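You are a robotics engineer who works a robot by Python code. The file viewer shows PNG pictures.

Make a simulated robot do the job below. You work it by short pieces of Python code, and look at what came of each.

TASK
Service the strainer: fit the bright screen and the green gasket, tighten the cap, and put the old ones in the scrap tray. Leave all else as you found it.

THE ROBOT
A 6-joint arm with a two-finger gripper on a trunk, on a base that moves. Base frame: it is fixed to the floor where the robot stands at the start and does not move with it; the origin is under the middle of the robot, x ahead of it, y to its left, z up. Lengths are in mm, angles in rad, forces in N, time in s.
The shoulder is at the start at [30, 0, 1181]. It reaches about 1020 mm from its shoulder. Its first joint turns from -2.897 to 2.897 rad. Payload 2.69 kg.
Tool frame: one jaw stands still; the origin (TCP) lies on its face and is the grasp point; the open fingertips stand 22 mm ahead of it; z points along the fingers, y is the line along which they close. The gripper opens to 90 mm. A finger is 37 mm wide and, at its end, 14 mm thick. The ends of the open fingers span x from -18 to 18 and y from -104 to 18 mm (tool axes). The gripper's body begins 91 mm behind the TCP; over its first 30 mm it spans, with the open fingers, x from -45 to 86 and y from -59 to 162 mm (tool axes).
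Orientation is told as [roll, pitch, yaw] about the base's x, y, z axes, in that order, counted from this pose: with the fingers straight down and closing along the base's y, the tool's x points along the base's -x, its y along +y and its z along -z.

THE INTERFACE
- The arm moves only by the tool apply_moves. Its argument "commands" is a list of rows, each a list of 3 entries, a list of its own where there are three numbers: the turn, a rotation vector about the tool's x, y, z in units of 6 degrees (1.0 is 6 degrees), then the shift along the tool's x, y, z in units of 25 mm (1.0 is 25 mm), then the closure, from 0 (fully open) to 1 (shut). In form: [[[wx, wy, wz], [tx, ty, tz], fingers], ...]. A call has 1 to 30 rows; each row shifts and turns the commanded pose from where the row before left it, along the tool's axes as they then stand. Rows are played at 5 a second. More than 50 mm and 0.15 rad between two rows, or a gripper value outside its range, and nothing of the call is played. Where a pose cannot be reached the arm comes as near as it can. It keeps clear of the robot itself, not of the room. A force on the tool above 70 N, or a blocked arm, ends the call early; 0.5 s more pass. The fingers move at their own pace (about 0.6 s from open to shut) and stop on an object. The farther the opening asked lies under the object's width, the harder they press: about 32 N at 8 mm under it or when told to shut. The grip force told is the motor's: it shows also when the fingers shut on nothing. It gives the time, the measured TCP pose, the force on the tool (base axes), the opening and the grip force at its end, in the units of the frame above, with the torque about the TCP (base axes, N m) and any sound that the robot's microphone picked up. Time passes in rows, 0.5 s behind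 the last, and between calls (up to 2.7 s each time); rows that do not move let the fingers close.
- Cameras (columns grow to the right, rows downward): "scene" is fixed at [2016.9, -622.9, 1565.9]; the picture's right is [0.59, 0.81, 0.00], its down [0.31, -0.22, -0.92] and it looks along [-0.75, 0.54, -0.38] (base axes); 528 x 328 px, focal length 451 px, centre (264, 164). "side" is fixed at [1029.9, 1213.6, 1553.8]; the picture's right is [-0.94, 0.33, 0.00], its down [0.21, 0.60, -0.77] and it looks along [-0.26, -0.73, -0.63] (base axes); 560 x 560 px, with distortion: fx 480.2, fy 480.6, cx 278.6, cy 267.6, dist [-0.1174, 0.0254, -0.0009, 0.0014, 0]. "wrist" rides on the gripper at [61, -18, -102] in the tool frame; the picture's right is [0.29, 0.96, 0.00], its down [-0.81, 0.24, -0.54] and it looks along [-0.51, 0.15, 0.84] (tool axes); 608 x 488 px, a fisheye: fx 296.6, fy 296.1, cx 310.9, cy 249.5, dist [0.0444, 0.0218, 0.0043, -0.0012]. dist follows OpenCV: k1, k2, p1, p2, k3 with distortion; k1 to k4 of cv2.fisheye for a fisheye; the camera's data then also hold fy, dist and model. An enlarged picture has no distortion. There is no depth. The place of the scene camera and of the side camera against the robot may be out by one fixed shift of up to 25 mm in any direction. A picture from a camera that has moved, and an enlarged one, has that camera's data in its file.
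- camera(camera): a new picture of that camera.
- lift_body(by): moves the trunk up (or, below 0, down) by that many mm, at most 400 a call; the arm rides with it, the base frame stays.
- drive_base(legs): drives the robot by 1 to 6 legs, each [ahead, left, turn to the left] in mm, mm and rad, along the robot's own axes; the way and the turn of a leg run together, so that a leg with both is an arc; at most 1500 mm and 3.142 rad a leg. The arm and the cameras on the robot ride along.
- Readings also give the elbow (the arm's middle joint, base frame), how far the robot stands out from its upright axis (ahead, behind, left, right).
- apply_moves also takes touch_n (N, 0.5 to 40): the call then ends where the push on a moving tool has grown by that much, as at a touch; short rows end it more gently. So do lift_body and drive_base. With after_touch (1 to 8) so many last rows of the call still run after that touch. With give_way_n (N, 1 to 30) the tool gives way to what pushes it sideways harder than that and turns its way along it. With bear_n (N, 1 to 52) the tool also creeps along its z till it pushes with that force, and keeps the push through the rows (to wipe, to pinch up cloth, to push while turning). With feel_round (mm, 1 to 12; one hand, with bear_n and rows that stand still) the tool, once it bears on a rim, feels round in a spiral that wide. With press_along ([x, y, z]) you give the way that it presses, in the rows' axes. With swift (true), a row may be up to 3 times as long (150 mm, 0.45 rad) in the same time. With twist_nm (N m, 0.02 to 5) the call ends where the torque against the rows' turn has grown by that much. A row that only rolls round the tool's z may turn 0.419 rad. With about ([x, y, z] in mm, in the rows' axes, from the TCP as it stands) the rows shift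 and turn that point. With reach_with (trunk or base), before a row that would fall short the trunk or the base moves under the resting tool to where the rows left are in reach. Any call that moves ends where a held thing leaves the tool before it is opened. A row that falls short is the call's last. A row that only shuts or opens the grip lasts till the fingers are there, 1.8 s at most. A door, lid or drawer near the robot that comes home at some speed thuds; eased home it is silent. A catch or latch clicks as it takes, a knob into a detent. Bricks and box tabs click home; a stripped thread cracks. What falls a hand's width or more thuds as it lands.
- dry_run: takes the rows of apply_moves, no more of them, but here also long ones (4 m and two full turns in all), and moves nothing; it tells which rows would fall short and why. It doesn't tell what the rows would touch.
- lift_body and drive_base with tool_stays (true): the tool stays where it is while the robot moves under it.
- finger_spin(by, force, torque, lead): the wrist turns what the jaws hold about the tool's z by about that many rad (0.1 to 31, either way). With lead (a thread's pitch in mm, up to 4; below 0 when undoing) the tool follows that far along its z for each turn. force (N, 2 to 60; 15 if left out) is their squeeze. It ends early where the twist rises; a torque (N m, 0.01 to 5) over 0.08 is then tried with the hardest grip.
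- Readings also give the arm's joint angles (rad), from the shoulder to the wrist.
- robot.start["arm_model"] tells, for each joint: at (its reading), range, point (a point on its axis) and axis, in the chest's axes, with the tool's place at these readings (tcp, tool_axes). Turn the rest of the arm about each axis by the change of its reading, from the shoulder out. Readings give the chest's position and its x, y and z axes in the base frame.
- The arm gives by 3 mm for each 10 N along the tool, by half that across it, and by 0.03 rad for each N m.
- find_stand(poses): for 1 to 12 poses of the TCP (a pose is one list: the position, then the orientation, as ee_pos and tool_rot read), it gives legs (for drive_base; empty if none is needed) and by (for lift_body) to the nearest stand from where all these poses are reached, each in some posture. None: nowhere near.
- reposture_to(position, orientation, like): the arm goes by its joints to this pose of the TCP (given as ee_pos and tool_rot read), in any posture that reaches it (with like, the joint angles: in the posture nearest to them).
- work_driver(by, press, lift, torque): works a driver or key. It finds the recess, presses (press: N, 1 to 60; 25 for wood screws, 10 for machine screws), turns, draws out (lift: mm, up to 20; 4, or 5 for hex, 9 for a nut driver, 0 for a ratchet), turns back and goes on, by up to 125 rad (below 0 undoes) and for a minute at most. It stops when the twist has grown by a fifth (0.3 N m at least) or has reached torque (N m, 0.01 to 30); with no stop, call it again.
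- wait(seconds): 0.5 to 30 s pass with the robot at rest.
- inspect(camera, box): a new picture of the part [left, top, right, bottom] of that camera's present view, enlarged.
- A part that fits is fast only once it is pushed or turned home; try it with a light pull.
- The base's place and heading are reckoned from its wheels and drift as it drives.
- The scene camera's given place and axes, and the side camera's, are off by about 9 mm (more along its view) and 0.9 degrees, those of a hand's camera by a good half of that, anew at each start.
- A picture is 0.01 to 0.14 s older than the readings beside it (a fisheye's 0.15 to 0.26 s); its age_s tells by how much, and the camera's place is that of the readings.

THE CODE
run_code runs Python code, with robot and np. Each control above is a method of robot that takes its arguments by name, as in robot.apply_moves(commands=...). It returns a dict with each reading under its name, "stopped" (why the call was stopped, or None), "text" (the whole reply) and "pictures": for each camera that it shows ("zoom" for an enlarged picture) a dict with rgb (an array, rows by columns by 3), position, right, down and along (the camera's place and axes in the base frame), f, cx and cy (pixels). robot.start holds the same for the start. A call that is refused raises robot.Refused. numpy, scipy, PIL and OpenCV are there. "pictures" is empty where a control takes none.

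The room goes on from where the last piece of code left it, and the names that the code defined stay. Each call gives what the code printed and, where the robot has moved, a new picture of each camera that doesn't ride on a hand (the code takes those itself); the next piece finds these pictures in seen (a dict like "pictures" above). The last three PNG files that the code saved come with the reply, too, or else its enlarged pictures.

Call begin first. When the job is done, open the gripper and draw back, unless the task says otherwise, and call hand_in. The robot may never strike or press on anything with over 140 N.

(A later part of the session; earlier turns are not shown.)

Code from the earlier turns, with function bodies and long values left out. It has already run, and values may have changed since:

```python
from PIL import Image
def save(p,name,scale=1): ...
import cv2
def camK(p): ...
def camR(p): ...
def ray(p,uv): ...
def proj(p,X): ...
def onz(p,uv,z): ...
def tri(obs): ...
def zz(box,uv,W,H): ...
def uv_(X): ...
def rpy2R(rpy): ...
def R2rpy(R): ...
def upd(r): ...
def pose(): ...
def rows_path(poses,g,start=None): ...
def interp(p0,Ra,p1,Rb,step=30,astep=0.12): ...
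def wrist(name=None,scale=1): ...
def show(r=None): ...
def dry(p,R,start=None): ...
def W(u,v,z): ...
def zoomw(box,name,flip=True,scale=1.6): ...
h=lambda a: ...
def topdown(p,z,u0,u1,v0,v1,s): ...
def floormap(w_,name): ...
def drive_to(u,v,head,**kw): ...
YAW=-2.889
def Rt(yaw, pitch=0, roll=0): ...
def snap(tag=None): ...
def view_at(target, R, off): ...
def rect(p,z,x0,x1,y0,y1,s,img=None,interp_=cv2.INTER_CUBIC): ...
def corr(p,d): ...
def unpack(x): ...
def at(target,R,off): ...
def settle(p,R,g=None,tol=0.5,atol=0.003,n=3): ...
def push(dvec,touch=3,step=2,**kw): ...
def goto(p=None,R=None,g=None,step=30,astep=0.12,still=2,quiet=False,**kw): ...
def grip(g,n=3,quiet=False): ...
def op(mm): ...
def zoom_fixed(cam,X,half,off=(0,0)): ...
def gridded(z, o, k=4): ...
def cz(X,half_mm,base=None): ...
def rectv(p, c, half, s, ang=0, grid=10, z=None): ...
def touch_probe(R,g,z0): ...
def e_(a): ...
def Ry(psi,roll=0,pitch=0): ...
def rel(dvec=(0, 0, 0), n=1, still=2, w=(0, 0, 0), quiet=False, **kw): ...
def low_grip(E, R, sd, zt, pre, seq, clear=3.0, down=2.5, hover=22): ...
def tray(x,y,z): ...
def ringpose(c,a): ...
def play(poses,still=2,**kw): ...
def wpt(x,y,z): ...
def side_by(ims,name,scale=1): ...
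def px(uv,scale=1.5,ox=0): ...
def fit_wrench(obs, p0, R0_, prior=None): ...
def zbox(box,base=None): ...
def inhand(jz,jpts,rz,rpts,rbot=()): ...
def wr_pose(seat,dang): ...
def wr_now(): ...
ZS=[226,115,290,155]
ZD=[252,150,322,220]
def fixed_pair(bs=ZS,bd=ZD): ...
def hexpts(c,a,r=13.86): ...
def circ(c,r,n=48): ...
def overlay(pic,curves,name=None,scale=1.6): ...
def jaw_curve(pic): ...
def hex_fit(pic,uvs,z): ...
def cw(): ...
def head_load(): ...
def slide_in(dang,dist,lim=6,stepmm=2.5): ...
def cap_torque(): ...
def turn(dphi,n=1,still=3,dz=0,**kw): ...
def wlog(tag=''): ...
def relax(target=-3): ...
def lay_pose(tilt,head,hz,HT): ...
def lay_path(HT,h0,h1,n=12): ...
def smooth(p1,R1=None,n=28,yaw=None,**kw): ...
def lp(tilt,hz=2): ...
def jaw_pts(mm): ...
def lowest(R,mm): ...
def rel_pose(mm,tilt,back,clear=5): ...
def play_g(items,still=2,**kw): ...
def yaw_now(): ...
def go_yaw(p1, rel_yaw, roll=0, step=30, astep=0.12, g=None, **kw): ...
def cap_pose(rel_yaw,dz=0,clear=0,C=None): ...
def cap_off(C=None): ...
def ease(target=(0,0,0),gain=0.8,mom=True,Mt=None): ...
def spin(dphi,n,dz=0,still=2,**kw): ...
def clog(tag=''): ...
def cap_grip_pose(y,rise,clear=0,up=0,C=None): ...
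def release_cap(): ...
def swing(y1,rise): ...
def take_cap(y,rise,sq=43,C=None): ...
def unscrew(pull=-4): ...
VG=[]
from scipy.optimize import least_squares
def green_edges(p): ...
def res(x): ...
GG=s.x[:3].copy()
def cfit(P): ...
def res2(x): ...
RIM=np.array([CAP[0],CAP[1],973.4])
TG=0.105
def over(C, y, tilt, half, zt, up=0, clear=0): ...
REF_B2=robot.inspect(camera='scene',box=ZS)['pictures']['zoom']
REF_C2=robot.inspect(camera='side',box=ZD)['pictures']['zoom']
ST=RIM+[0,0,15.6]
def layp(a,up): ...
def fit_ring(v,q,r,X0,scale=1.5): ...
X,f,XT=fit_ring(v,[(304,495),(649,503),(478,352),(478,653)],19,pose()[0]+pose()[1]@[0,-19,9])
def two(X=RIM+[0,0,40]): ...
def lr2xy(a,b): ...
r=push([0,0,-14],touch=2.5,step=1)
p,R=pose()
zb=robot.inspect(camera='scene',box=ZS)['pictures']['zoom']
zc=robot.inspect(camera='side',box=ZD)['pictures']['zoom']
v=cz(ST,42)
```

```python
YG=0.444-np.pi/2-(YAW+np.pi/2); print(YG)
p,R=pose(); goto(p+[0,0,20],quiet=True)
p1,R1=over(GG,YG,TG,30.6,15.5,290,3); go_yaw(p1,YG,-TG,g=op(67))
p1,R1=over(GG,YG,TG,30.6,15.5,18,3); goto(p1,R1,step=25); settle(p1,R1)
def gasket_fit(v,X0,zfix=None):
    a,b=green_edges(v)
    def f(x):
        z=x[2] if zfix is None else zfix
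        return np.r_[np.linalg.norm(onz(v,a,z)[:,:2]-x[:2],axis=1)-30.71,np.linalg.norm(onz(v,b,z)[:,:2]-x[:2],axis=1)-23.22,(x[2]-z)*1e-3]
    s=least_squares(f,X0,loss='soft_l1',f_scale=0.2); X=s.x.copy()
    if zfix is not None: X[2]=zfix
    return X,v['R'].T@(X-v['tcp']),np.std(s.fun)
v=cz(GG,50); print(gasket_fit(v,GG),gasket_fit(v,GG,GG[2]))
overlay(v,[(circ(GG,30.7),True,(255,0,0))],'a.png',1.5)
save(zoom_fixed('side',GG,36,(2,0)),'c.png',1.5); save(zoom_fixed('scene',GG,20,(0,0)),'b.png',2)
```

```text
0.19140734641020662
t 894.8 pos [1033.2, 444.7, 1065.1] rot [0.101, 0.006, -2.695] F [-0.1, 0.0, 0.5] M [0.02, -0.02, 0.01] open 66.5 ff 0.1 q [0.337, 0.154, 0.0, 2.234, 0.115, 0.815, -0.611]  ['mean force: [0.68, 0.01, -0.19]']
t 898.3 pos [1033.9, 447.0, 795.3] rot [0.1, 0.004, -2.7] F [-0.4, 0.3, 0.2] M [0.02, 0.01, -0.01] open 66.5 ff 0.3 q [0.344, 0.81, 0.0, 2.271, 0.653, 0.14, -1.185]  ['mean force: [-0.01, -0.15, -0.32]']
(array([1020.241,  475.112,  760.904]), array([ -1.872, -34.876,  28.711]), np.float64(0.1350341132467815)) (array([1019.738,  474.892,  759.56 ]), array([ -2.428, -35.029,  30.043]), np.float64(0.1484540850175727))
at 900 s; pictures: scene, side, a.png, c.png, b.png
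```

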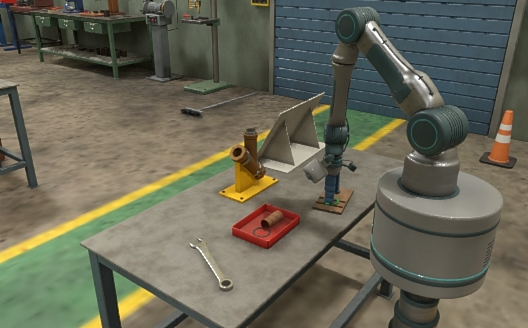

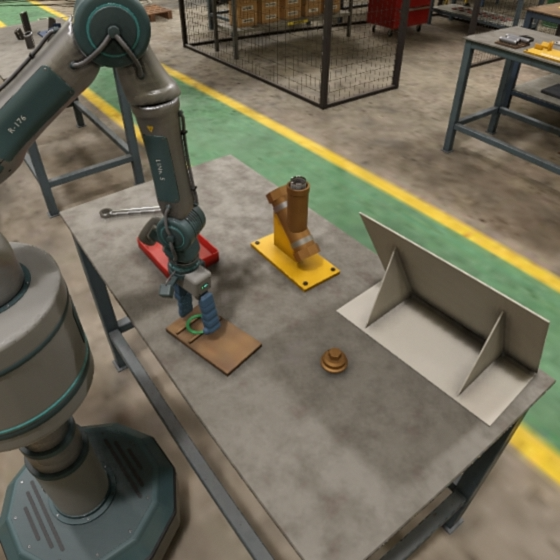

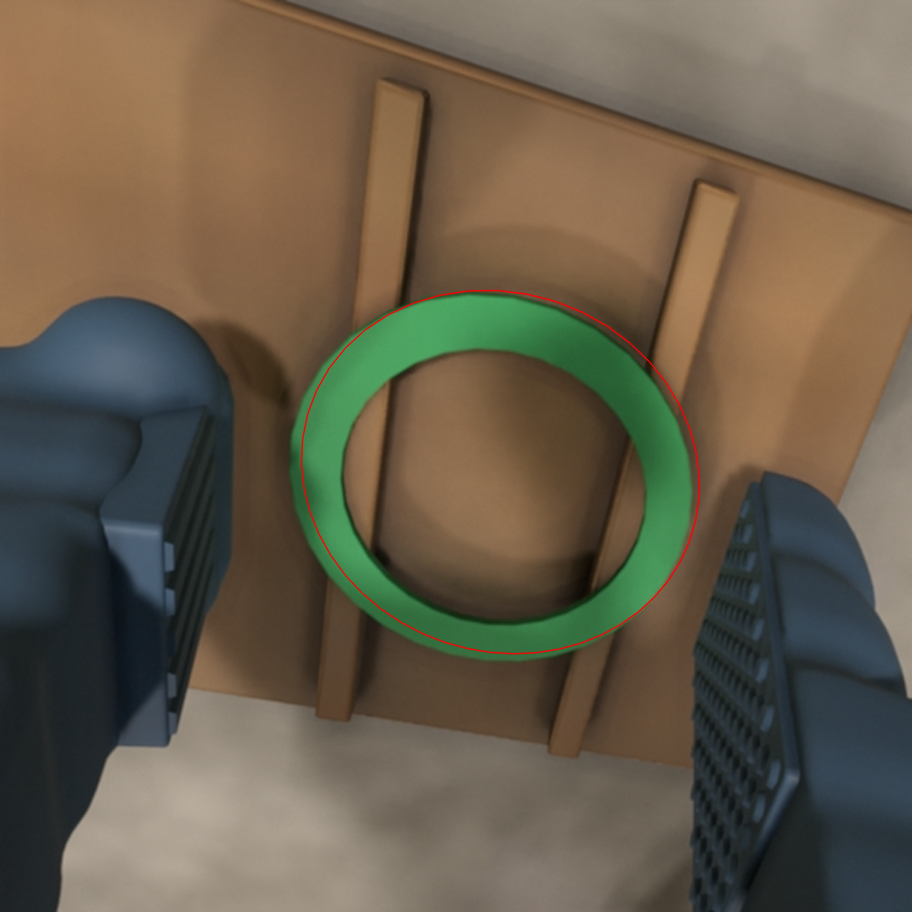

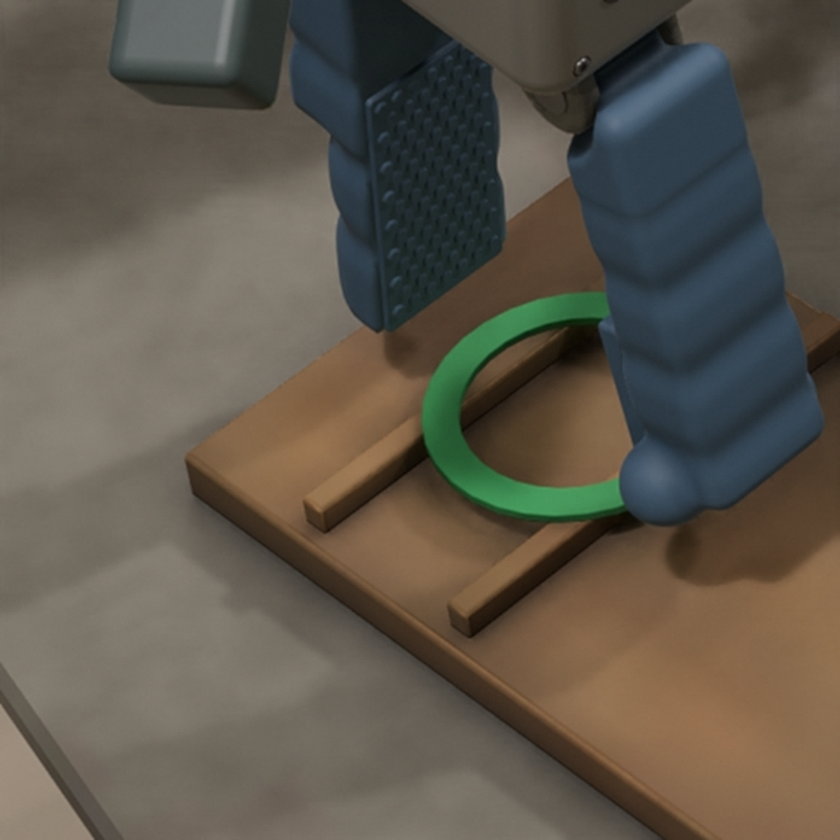

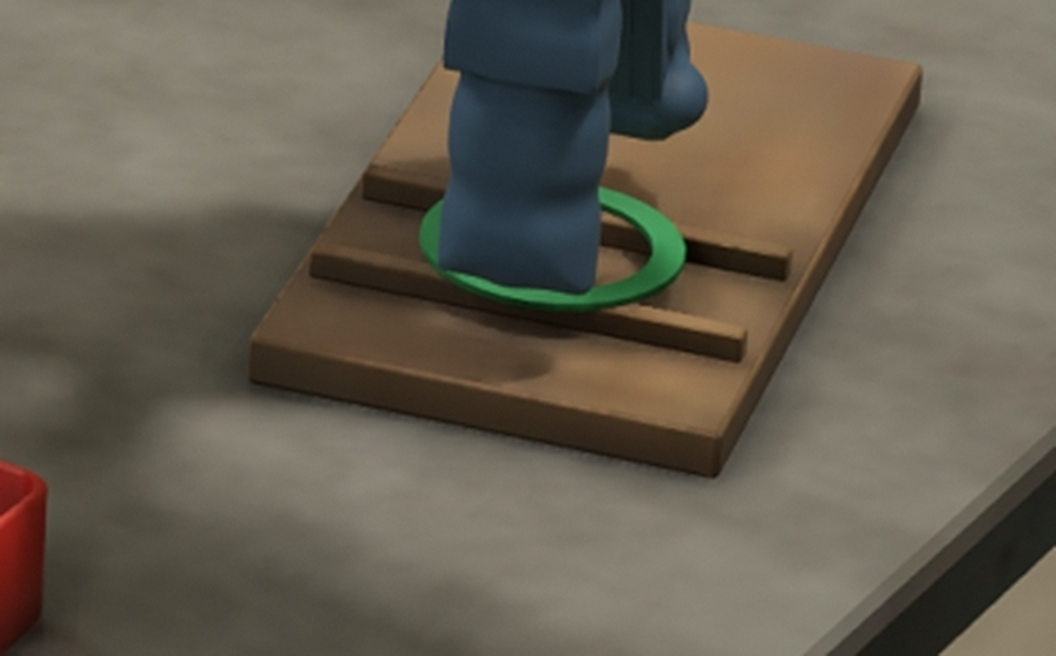

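```python
Ra=pose()[1]; rel(Ra@[-2.0,0,0],1,quiet=True)
r=push([0,0,-22],touch=2.5,step=1); upd(robot.wait(seconds=0.5)); show()
p,R=pose(); print('tip z',(p+R@[0,0,22])[2])
v=cz(GG,50); print(gasket_fit(v,GG),gasket_fit(v,GG,GG[2])); save(v,'a.png',1.5)
save(zoom_fixed('side',GG,36,(2,0)),'c.png',1.5); save(zoom_fixed('scene',GG,20,(0,0)),'b.png',2)
```

```text
t 905.3 pos [1035.0, 444.4, 774.2] rot [0.102, 0.004, -2.699] F [0.7, 0.2, 3.0] M [-0.03, 0.01, -0.01] open 66.5 ff 0.0 q [0.339, 0.869, 0.0, 2.246, 0.819, 0.119, -1.347] STOP: stopped in row 19: the force on the tool changed by as much as was asked; the commanded pose now lies on the row's line, as far along as the tool got ["stopped in row 19: the force on the tool changed by as much as was asked; the commanded pose now lies on the row's line, as far along as the tool got"]
t 905.8 pos [1034.9, 444.4, 774.2] rot [0.102, 0.004, -2.699] F [0.7, -0.2, 2.9] M [0.02, 0.0, 0.01] open 66.5 ff 0.0 q [0.339, 0.869, 0.0, 2.246, 0.819, 0.119, -1.347]  ['mean force: [0.56, -0.34, 2.29]']
tip z 752.3145198964643
(array([1020.596,  475.174,  760.427]), array([ -0.107, -33.171,  10.54 ]), np.float64(0.12141408925652027)) (array([1020.218,  475.005,  759.56 ]), array([ -0.526, -33.27 ,  11.4  ]), np.float64(0.12399844193651008))
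at 906 s; pictures: scene, side, a.png, c.png, b.png
```

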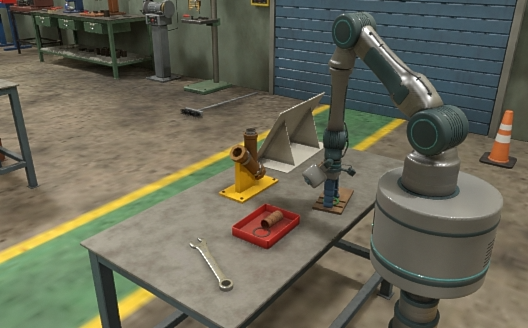

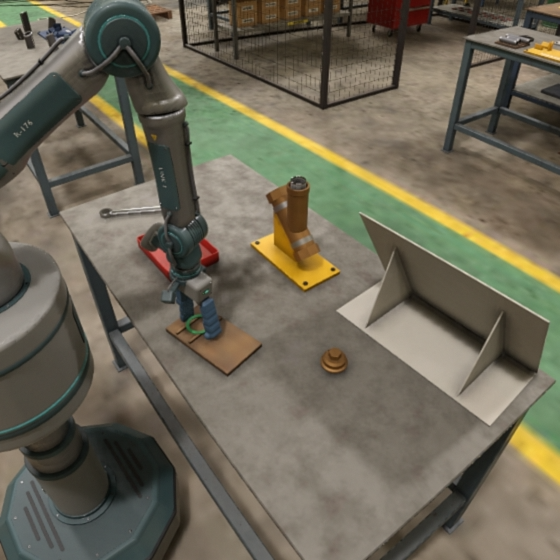

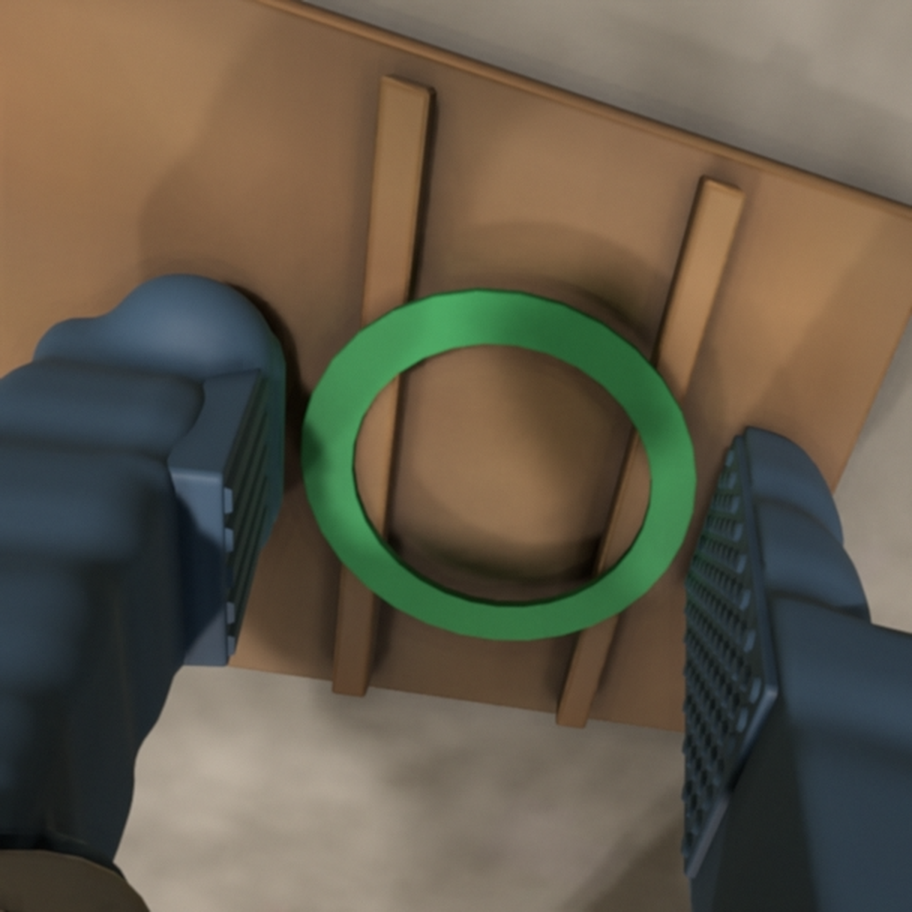

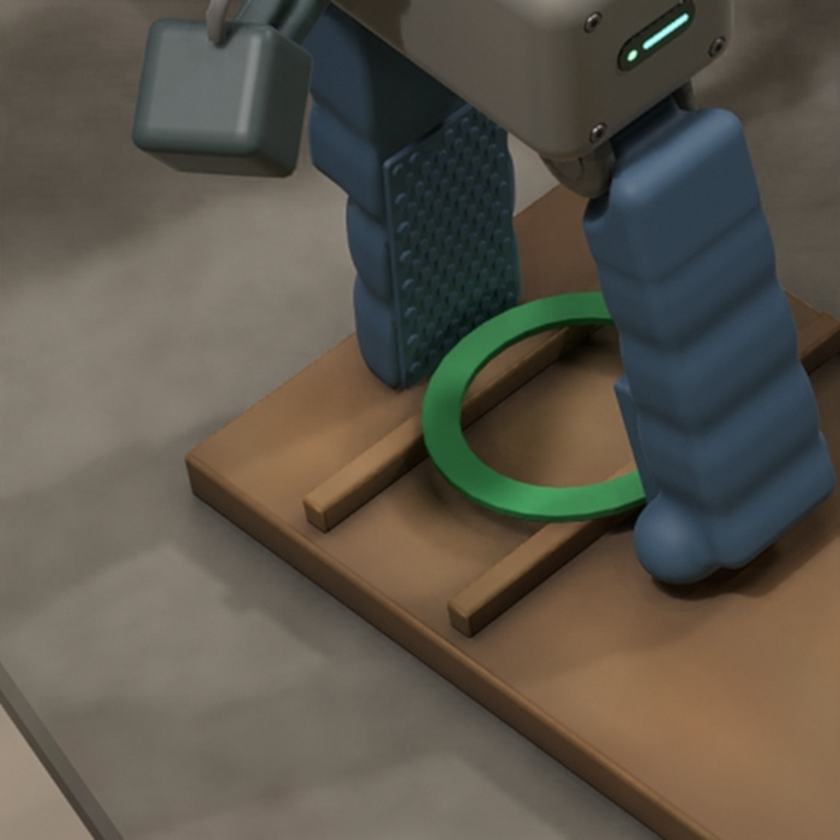

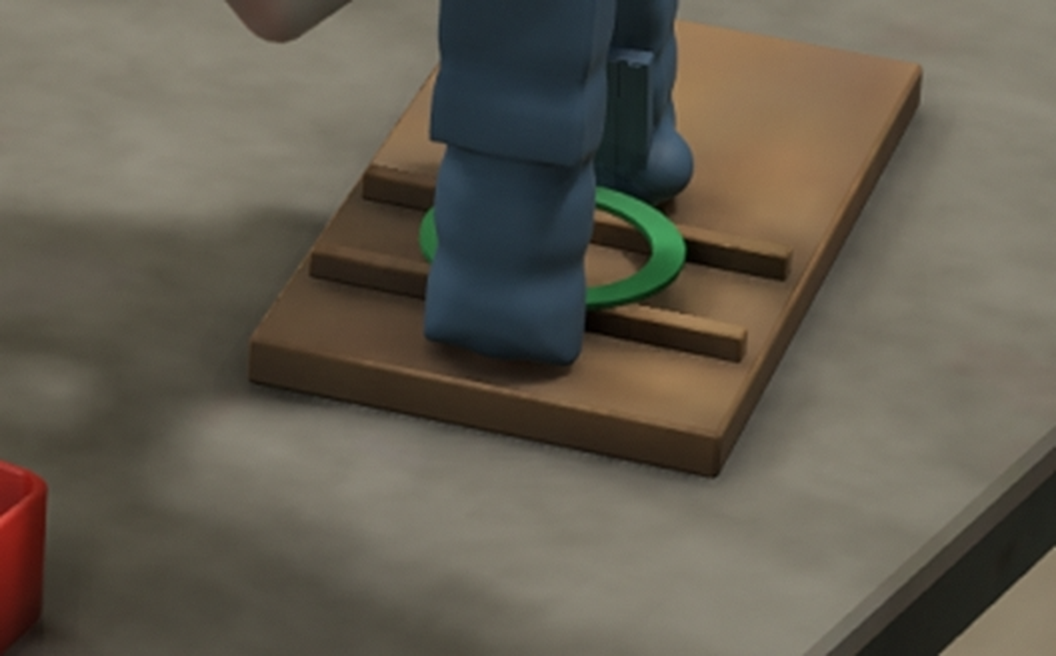

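```python
sd=Rt(YG)[:,1]
rel([0,0,0.9],1,quiet=True); rel(-2.9*sd,2,quiet=True); rel([0,0,-0.9],1)
for mm in (62,58.6,55.5): grip(op(mm))
v=cz(GG,50); print(gasket_fit(v,GG))
rel([0,0,4],4)
v=cz(GG,50); print(gasket_fit(v,GG))
upd(robot.wait(seconds=10)); show()
v=cz(GG,50); print(gasket_fit(v,GG)); save(v,'a.png',1.5)
save(zoom_fixed('side',GG,36,(2,0)),'c.png',1.5); save(zoom_fixed('scene',GG,20,(0,0)),'b.png',2)
```

```text
t 908.2 pos [1031.2, 447.7, 773.9] rot [0.103, 0.004, -2.699] F [0.3, 0.3, 3.9] M [-0.03, 0.02, 0.01] open 66.5 ff 0.1 q [0.346, 0.869, 0.0, 2.238, 0.778, 0.122, -1.312]  ['mean force: [0.33, 0.39, 3.45]']
t 909.2 pos [1031.7, 448.5, 773.7] rot [0.097, 0.004, -2.699] F [-1.3, 1.1, 3.6] M [0.21, 0.05, -0.04] open 61.8 ff 1.2 q [0.342, 0.869, 0.0, 2.241, 0.778, 0.115, -1.309]  ['mean force: [0.32, 0.26, 3.3]']
t 910.2 pos [1031.8, 448.5, 773.9] rot [0.096, -0.002, -2.7] F [0.0, 0.8, 4.3] M [0.25, 0.09, -0.06] open 58.5 ff 1.5 q [0.342, 0.867, 0.0, 2.246, 0.845, 0.11, -1.375]  ['mean force: [0.93, 0.57, 3.96]']
t 911.2 pos [1031.5, 448.9, 773.9] rot [0.093, 0.001, -2.699] F [0.2, -0.1, 5.7] M [0.26, 0.17, -0.01] open 58.0 ff 11.0 q [0.342, 0.867, 0.0, 2.244, 0.803, 0.11, -1.333]  ['mean force: [0.02, -0.62, 5.78]']
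(array([1022.016,  473.705,  760.677]), array([  0.777, -28.753,  11.804]), np.float64(0.4280218774834885))
t 912.5 pos [1032.7, 446.1, 776.0] rot [0.101, 0.002, -2.7] F [0.6, -0.1, -0.5] M [-0.02, 0.02, 0.02] open 58.0 ff 10.9 q [0.344, 0.859, 0.0, 2.246, 0.773, 0.126, -1.304]  ['mean force: [0.19, -0.16, -0.36]']
(array([1021.374,  472.316,  763.043]), array([  0.756, -28.642,  11.802]), np.float64(0.4588531399409942))
t 922.5 pos [1032.6, 446.1, 776.0] rot [0.101, 0.002, -2.7] F [0.1, -0.1, -0.6] M [0.04, -0.04, 0.0] open 58.0 ff 10.7 q [0.344, 0.859, 0.0, 2.244, 0.773, 0.124, -1.304]  ['mean force: [-0.12, 0.04, -0.11]']
(array([1021.255,  472.313,  762.911]), array([  0.745, -28.632,  11.839]), np.float64(0.4072770262768317))
at 923 s; pictures: scene, side, a.png, c.png, b.png
```

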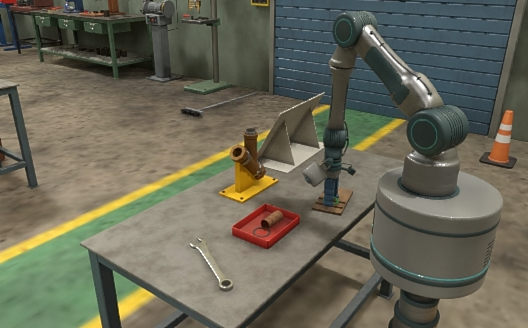

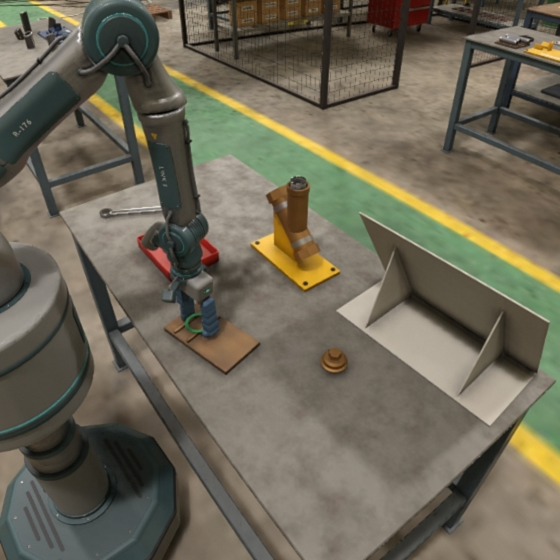

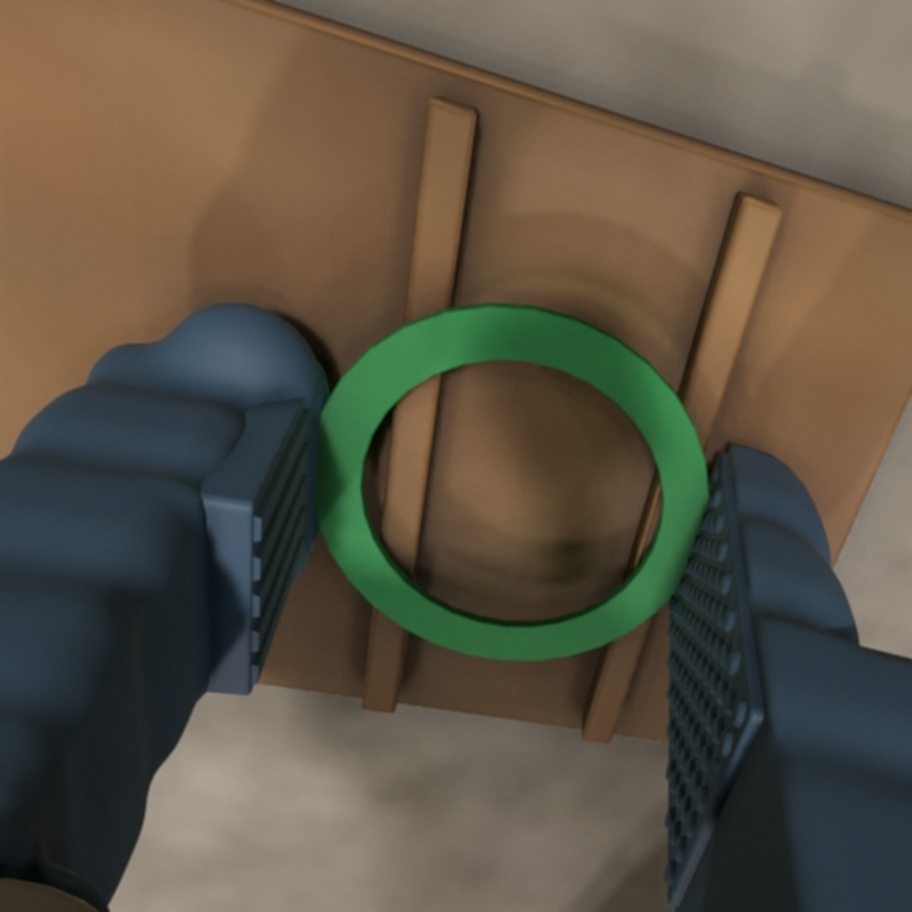

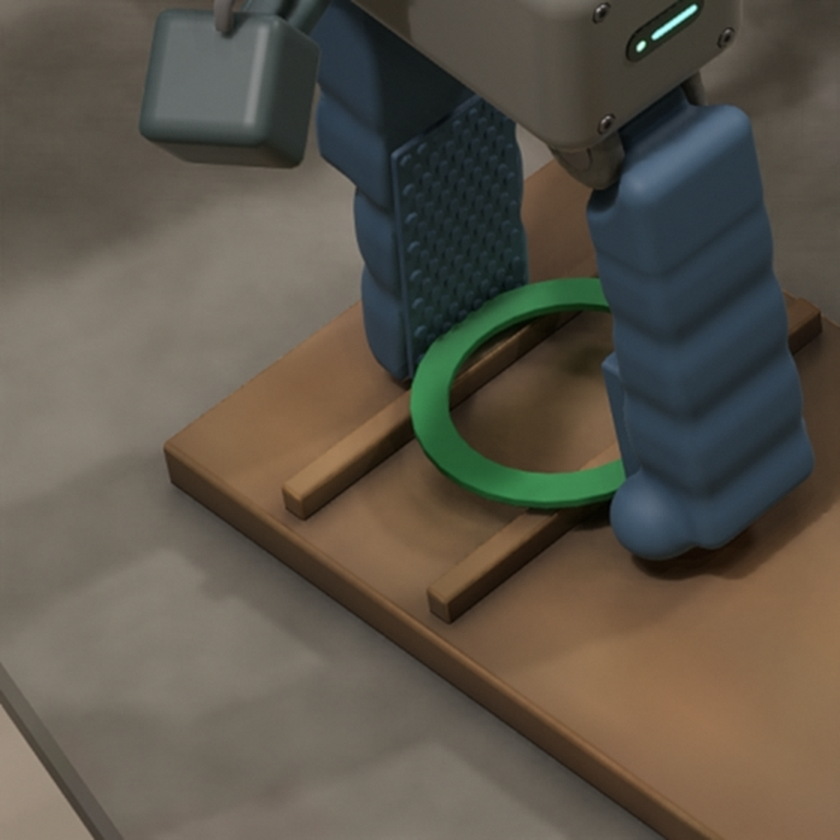

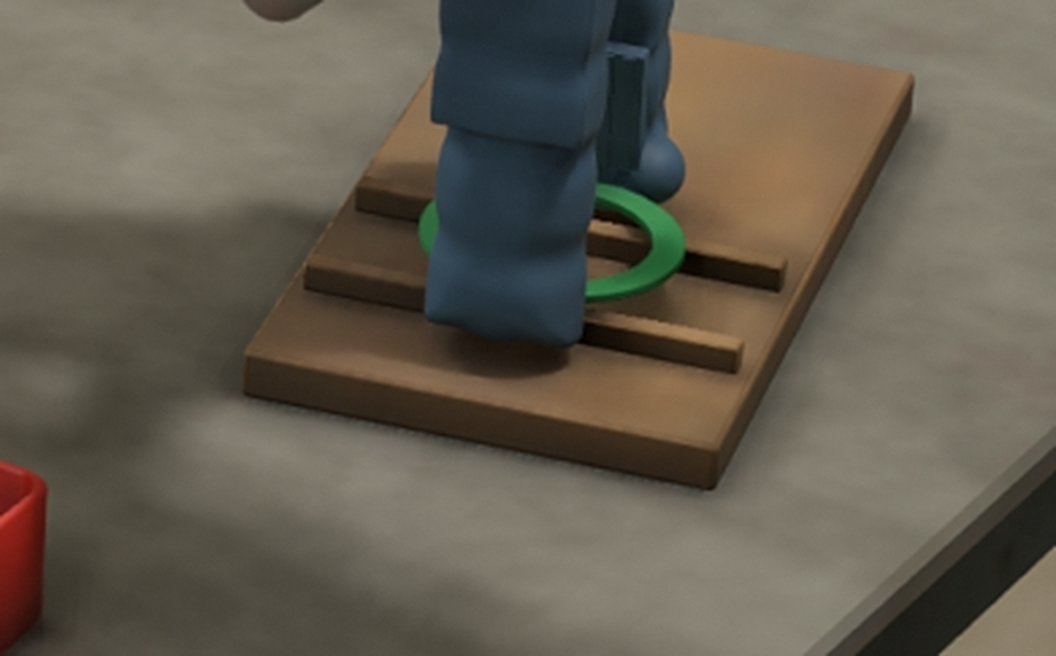

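```python
rel([0,0,30],6,quiet=True)
def ring3d(v,X0):
    a,b=green_edges(v); o=v['position']; da,db=ray(v,a),ray(v,b)
    def f(x):
        n=np.array([x[3],x[4],1.]); n/=np.linalg.norm(n); c=x[:3]
        out=[]
        for d,r in ((da,30.71),(db,23.22)):
            P=o+d*(((c-o)@n)/(d@n))[:,None]; out.append(np.linalg.norm(P-c,axis=1)-r)
        return np.concatenate(out)
    s=least_squares(f,[*X0,0,0],loss='soft_l1',f_scale=0.2); n=np.array([s.x[3],s.x[4],1.]); n/=np.linalg.norm(n)
    return v['R'].T@(s.x[:3]-v['tcp']),v['R'].T@n,n,np.std(s.fun)
p,R=pose(); v=cz(p+R@[0,-29,12],48); print(ring3d(v,p+R@[0,-29,12])); save(v,'a.png',1.5)
print(ring3d(VG[0],GG)[2:],ring3d(VG[2],GG)[2:])
smooth([p[0],p[1],1060],n=16)
GT=np.array([0.75,-28.7,11.8])
R1=Rt(-2.0,0,-0.097); go_yaw(at(RIM+[0,0,70],R1,GT),-2.0,-0.097,step=15,astep=0.09)
p1=at(RIM+[0,0,26],R1,GT); goto(p1,R1,step=6,quiet=True); settle(p1,R1)
fixed_pair()
```

```text
(array([  0.497, -28.751,  12.703]), array([ 0.023,  0.094, -0.995]), array([0.012, 0.015, 1.   ]), np.float64(0.41482784917445137))
(array([-0.001,  0.011,  1.   ]), np.float64(0.08063886621082827)) (array([0.012, 0.002, 1.   ]), np.float64(0.07959193877313868))
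t 927.9 pos [1034.7, 448.4, 1058.8] rot [0.101, 0.002, -2.7] F [-0.9, 0.3, -0.6] M [0.0, 0.01, 0.02] open 58.0 ff 10.6 q [0.349, 0.162, 0.0, 2.239, 0.12, 0.798, -0.625]  ['mean force: [0.19, 0.2, 0.29]']
t 933.5 pos [681.5, 347.5, 1059.6] rot [0.101, 0.003, 1.4] F [-0.4, -1.5, -0.4] M [0.0, -0.01, 0.02] open 58.0 ff 10.9 q [0.127, 0.876, 0.0, 1.025, -0.03, 1.14, 1.878]  ['mean force: [-0.72, -0.66, -0.1]']
at 938 s; pictures: scene, side, a.png, b.png, c.png
```

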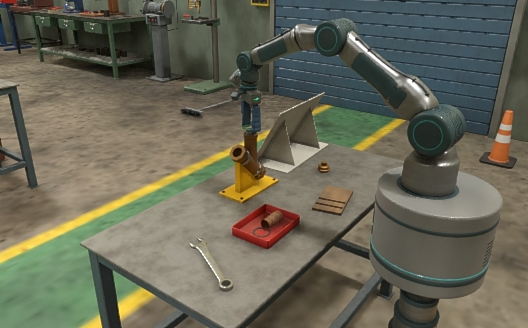

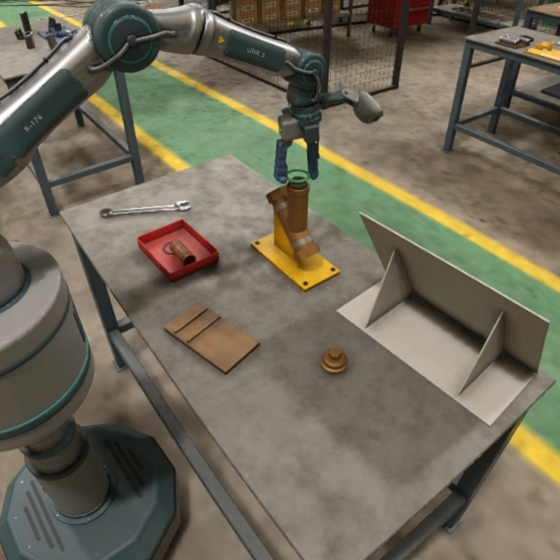

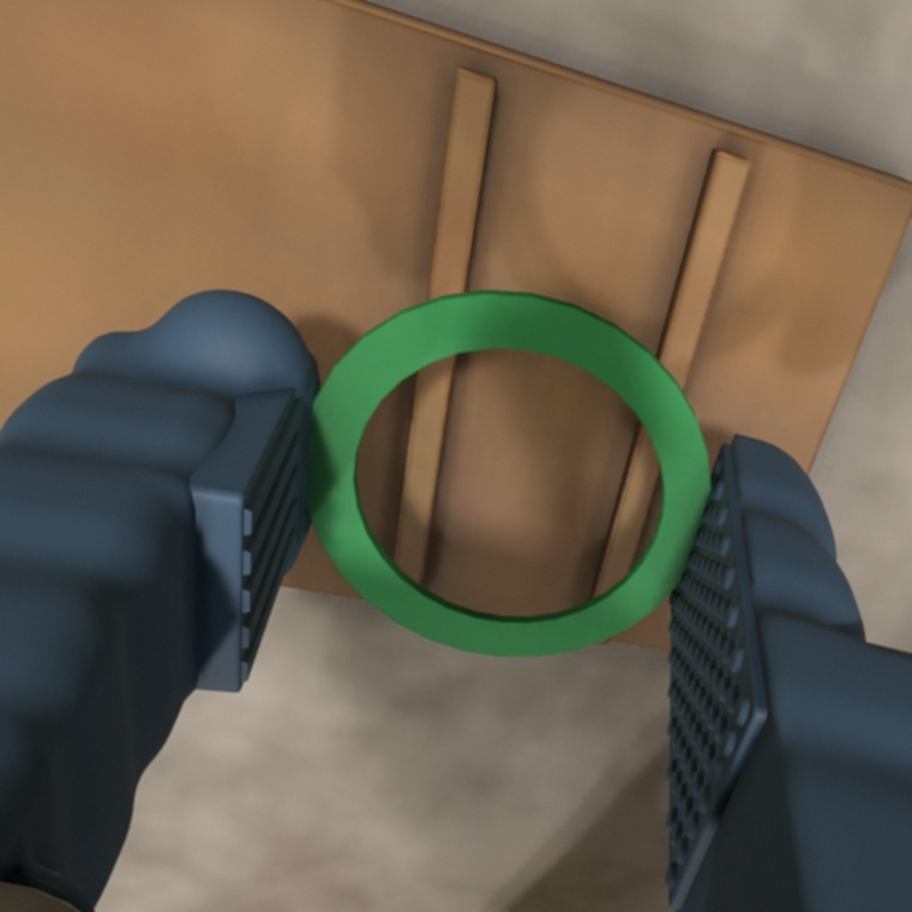

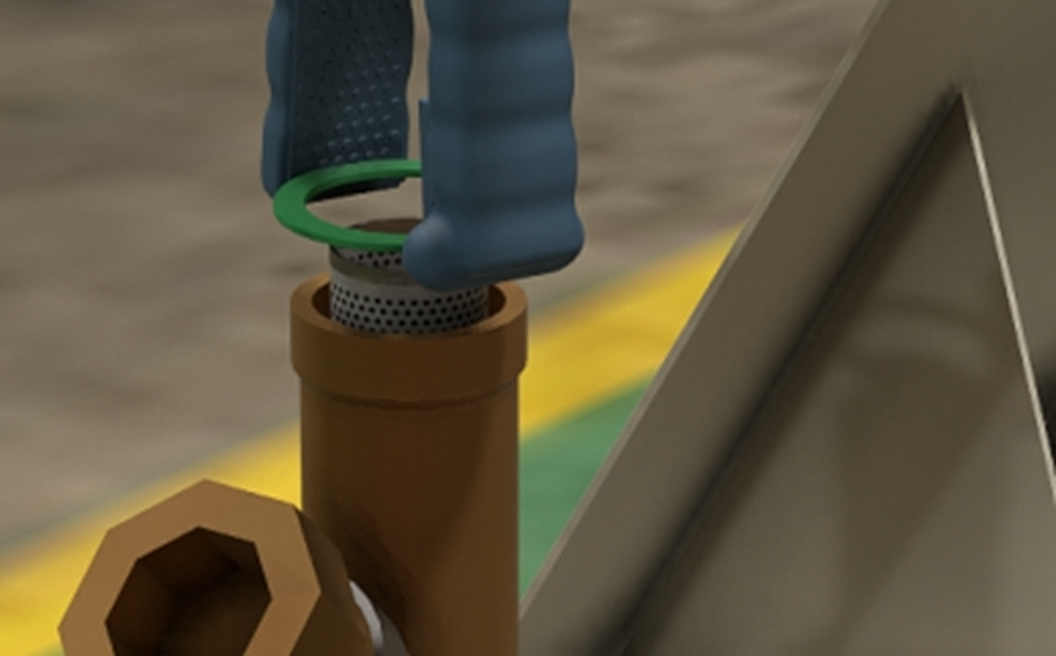

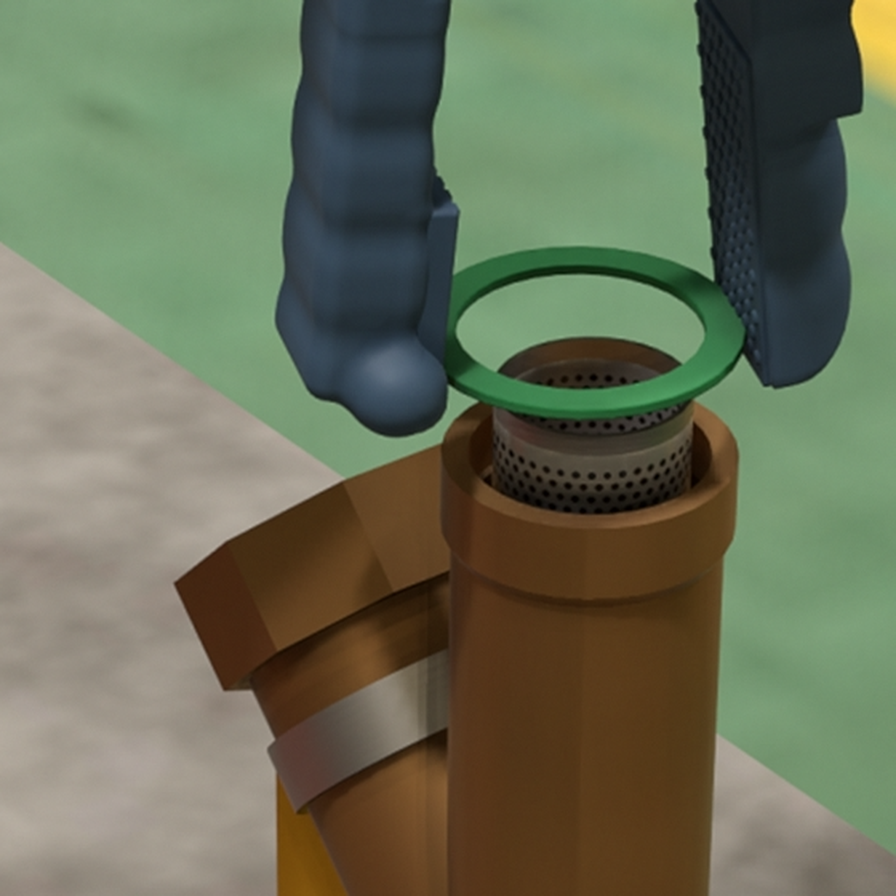

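```python
rel(lr2xy(1.4,2.4),2,quiet=True)
push([0,0,-20],touch=2.5,step=2)
def gz(tag=''):
    zb=robot.inspect(camera='scene',box=ZS)['pictures']['zoom']; zc=robot.inspect(camera='side',box=ZD)['pictures']['zoom']
    ims=[]
    for z,(x0,y0,x1,y1),sc,lines in ((zb,(125,100,285,210),7,(204.5-64.3,204.5,204.5+64.3)),(zc,(250,200,490,365),4.6,(369-101,369,369+101))):
        a=cv2.resize(z['rgb'][y0:y1,x0:x1],None,fx=sc,fy=sc,interpolation=cv2.INTER_CUBIC)
        for l in lines:
            i=int(round((l-x0)*sc)); a[::4,i]=(255,0,255)
        ims.append(a)
    Image.fromarray(ims[0]).save('b.png'); Image.fromarray(ims[1]).save('c.png'); return zb,zc
zb,zc=gz()
p,R=pose(); print(p+R@GT-RIM); v=cz(RIM,45); save(v,'a.png',1.4)
```

```text
t 941.6 pos [680.7, 351.8, 993.7] rot [0.099, 0.007, 1.387] F [-0.5, 0.1, -0.3] M [-0.01, 0.02, -0.02] open 58.0 ff 10.9 q [0.134, 0.937, 0.0, 1.082, -0.028, 1.021, 1.887]  
[-1.424  0.956  5.727]
at 942 s; pictures: scene, side, b.png, c.png, a.png
```

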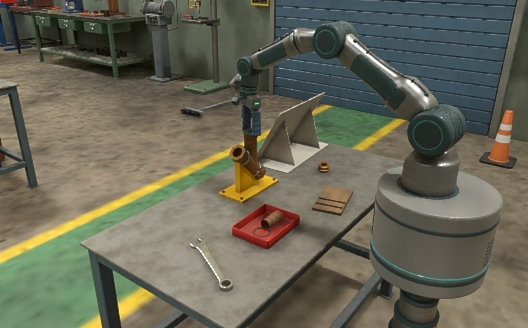

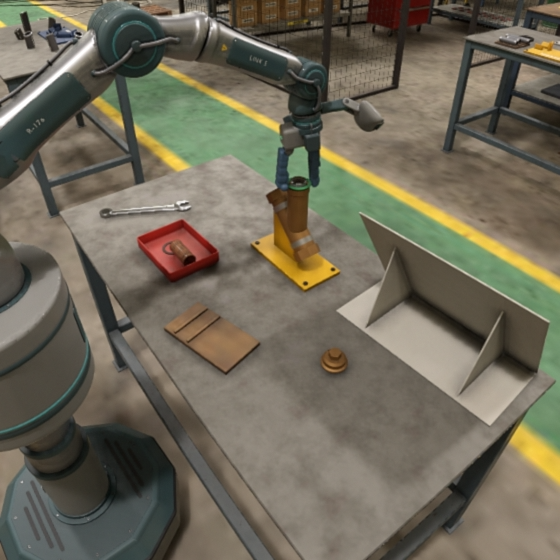

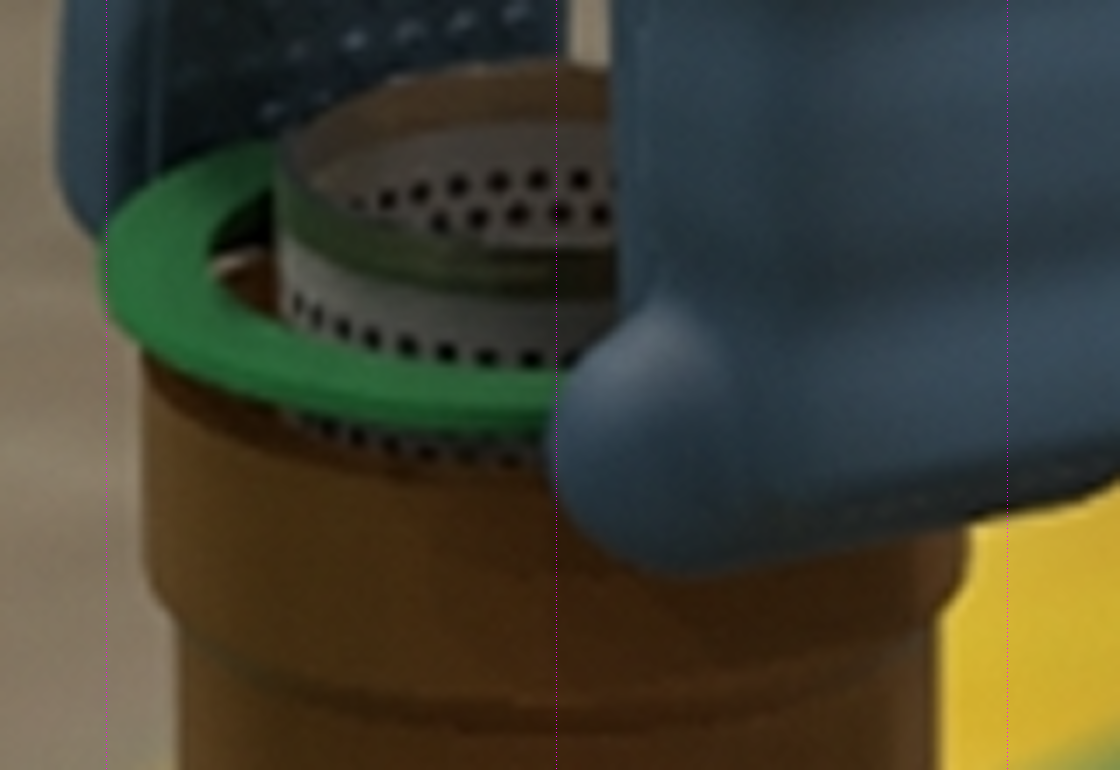

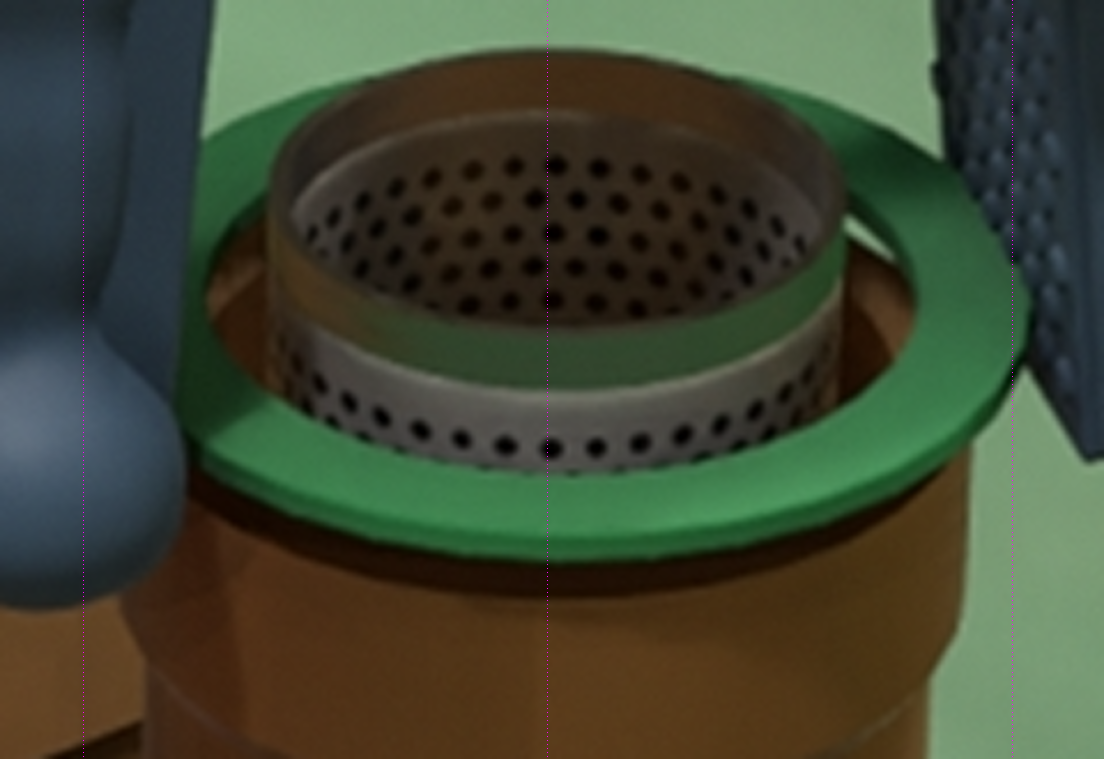

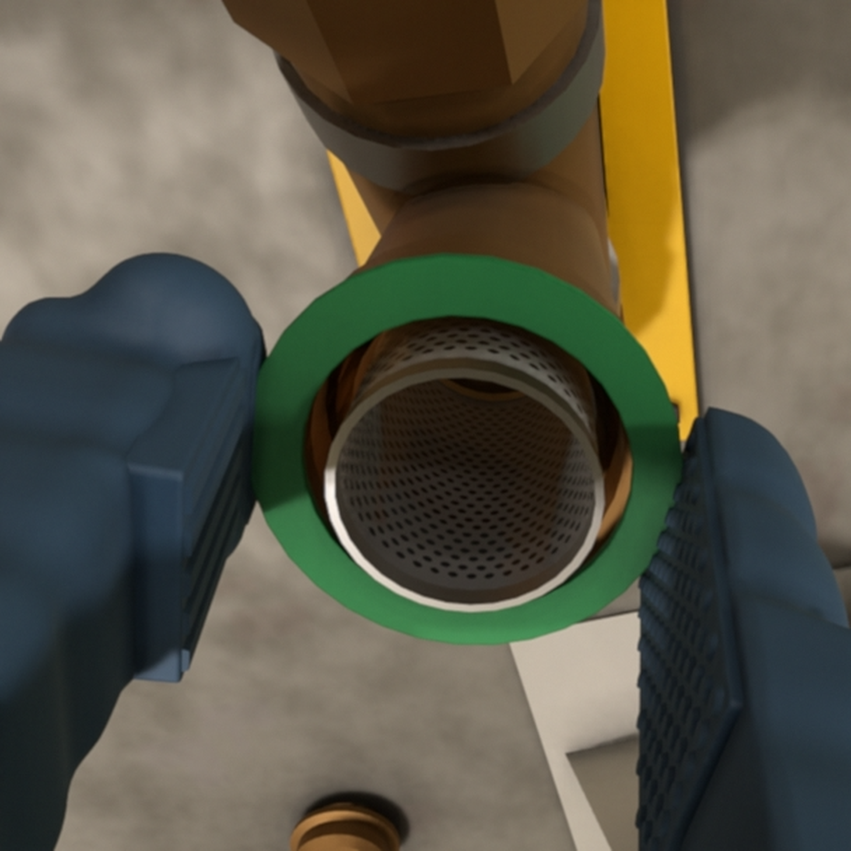

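```python
sd=Rt(-2.0)[:,1]
rel(lr2xy(0,0.8),1,quiet=True)
push([0,0,-6],touch=2,step=0.5); upd(robot.wait(seconds=0.5)); show()
zb,zc=gz(); Image.open('c.png').save('a.png')
p,R=pose(); print(p+R@GT-RIM)
```

```text
t 943.8 pos [680.1, 353.9, 995.2] rot [0.099, 0.008, 1.384] F [-2.4, 0.1, 2.1] M [-0.03, -0.17, -0.05] open 58.0 ff 10.2 q [0.136, 0.942, 0.0, 1.073, -0.026, 1.026, 1.885] STOP: stopped in row 5: the force on the tool changed by as much as was asked; the commanded pose now lies on the row's line, as far along as the tool got ["stopped in row 5: the force on the tool changed by as much as was asked; the commanded pose now lies on the row's line, as far along as the tool got"]
t 944.3 pos [680.2, 354.0, 995.2] rot [0.099, 0.008, 1.384] F [-1.2, -1.3, 2.2] M [-0.05, -0.07, -0.04] open 58.0 ff 10.7 q [0.136, 0.942, 0.0, 1.073, -0.026, 1.026, 1.885]  ['mean force: [-1.2, -0.82, 2.34]']
[-1.944  3.061  7.228]
at 944 s; pictures: scene, side, b.png, c.png, a.png
```

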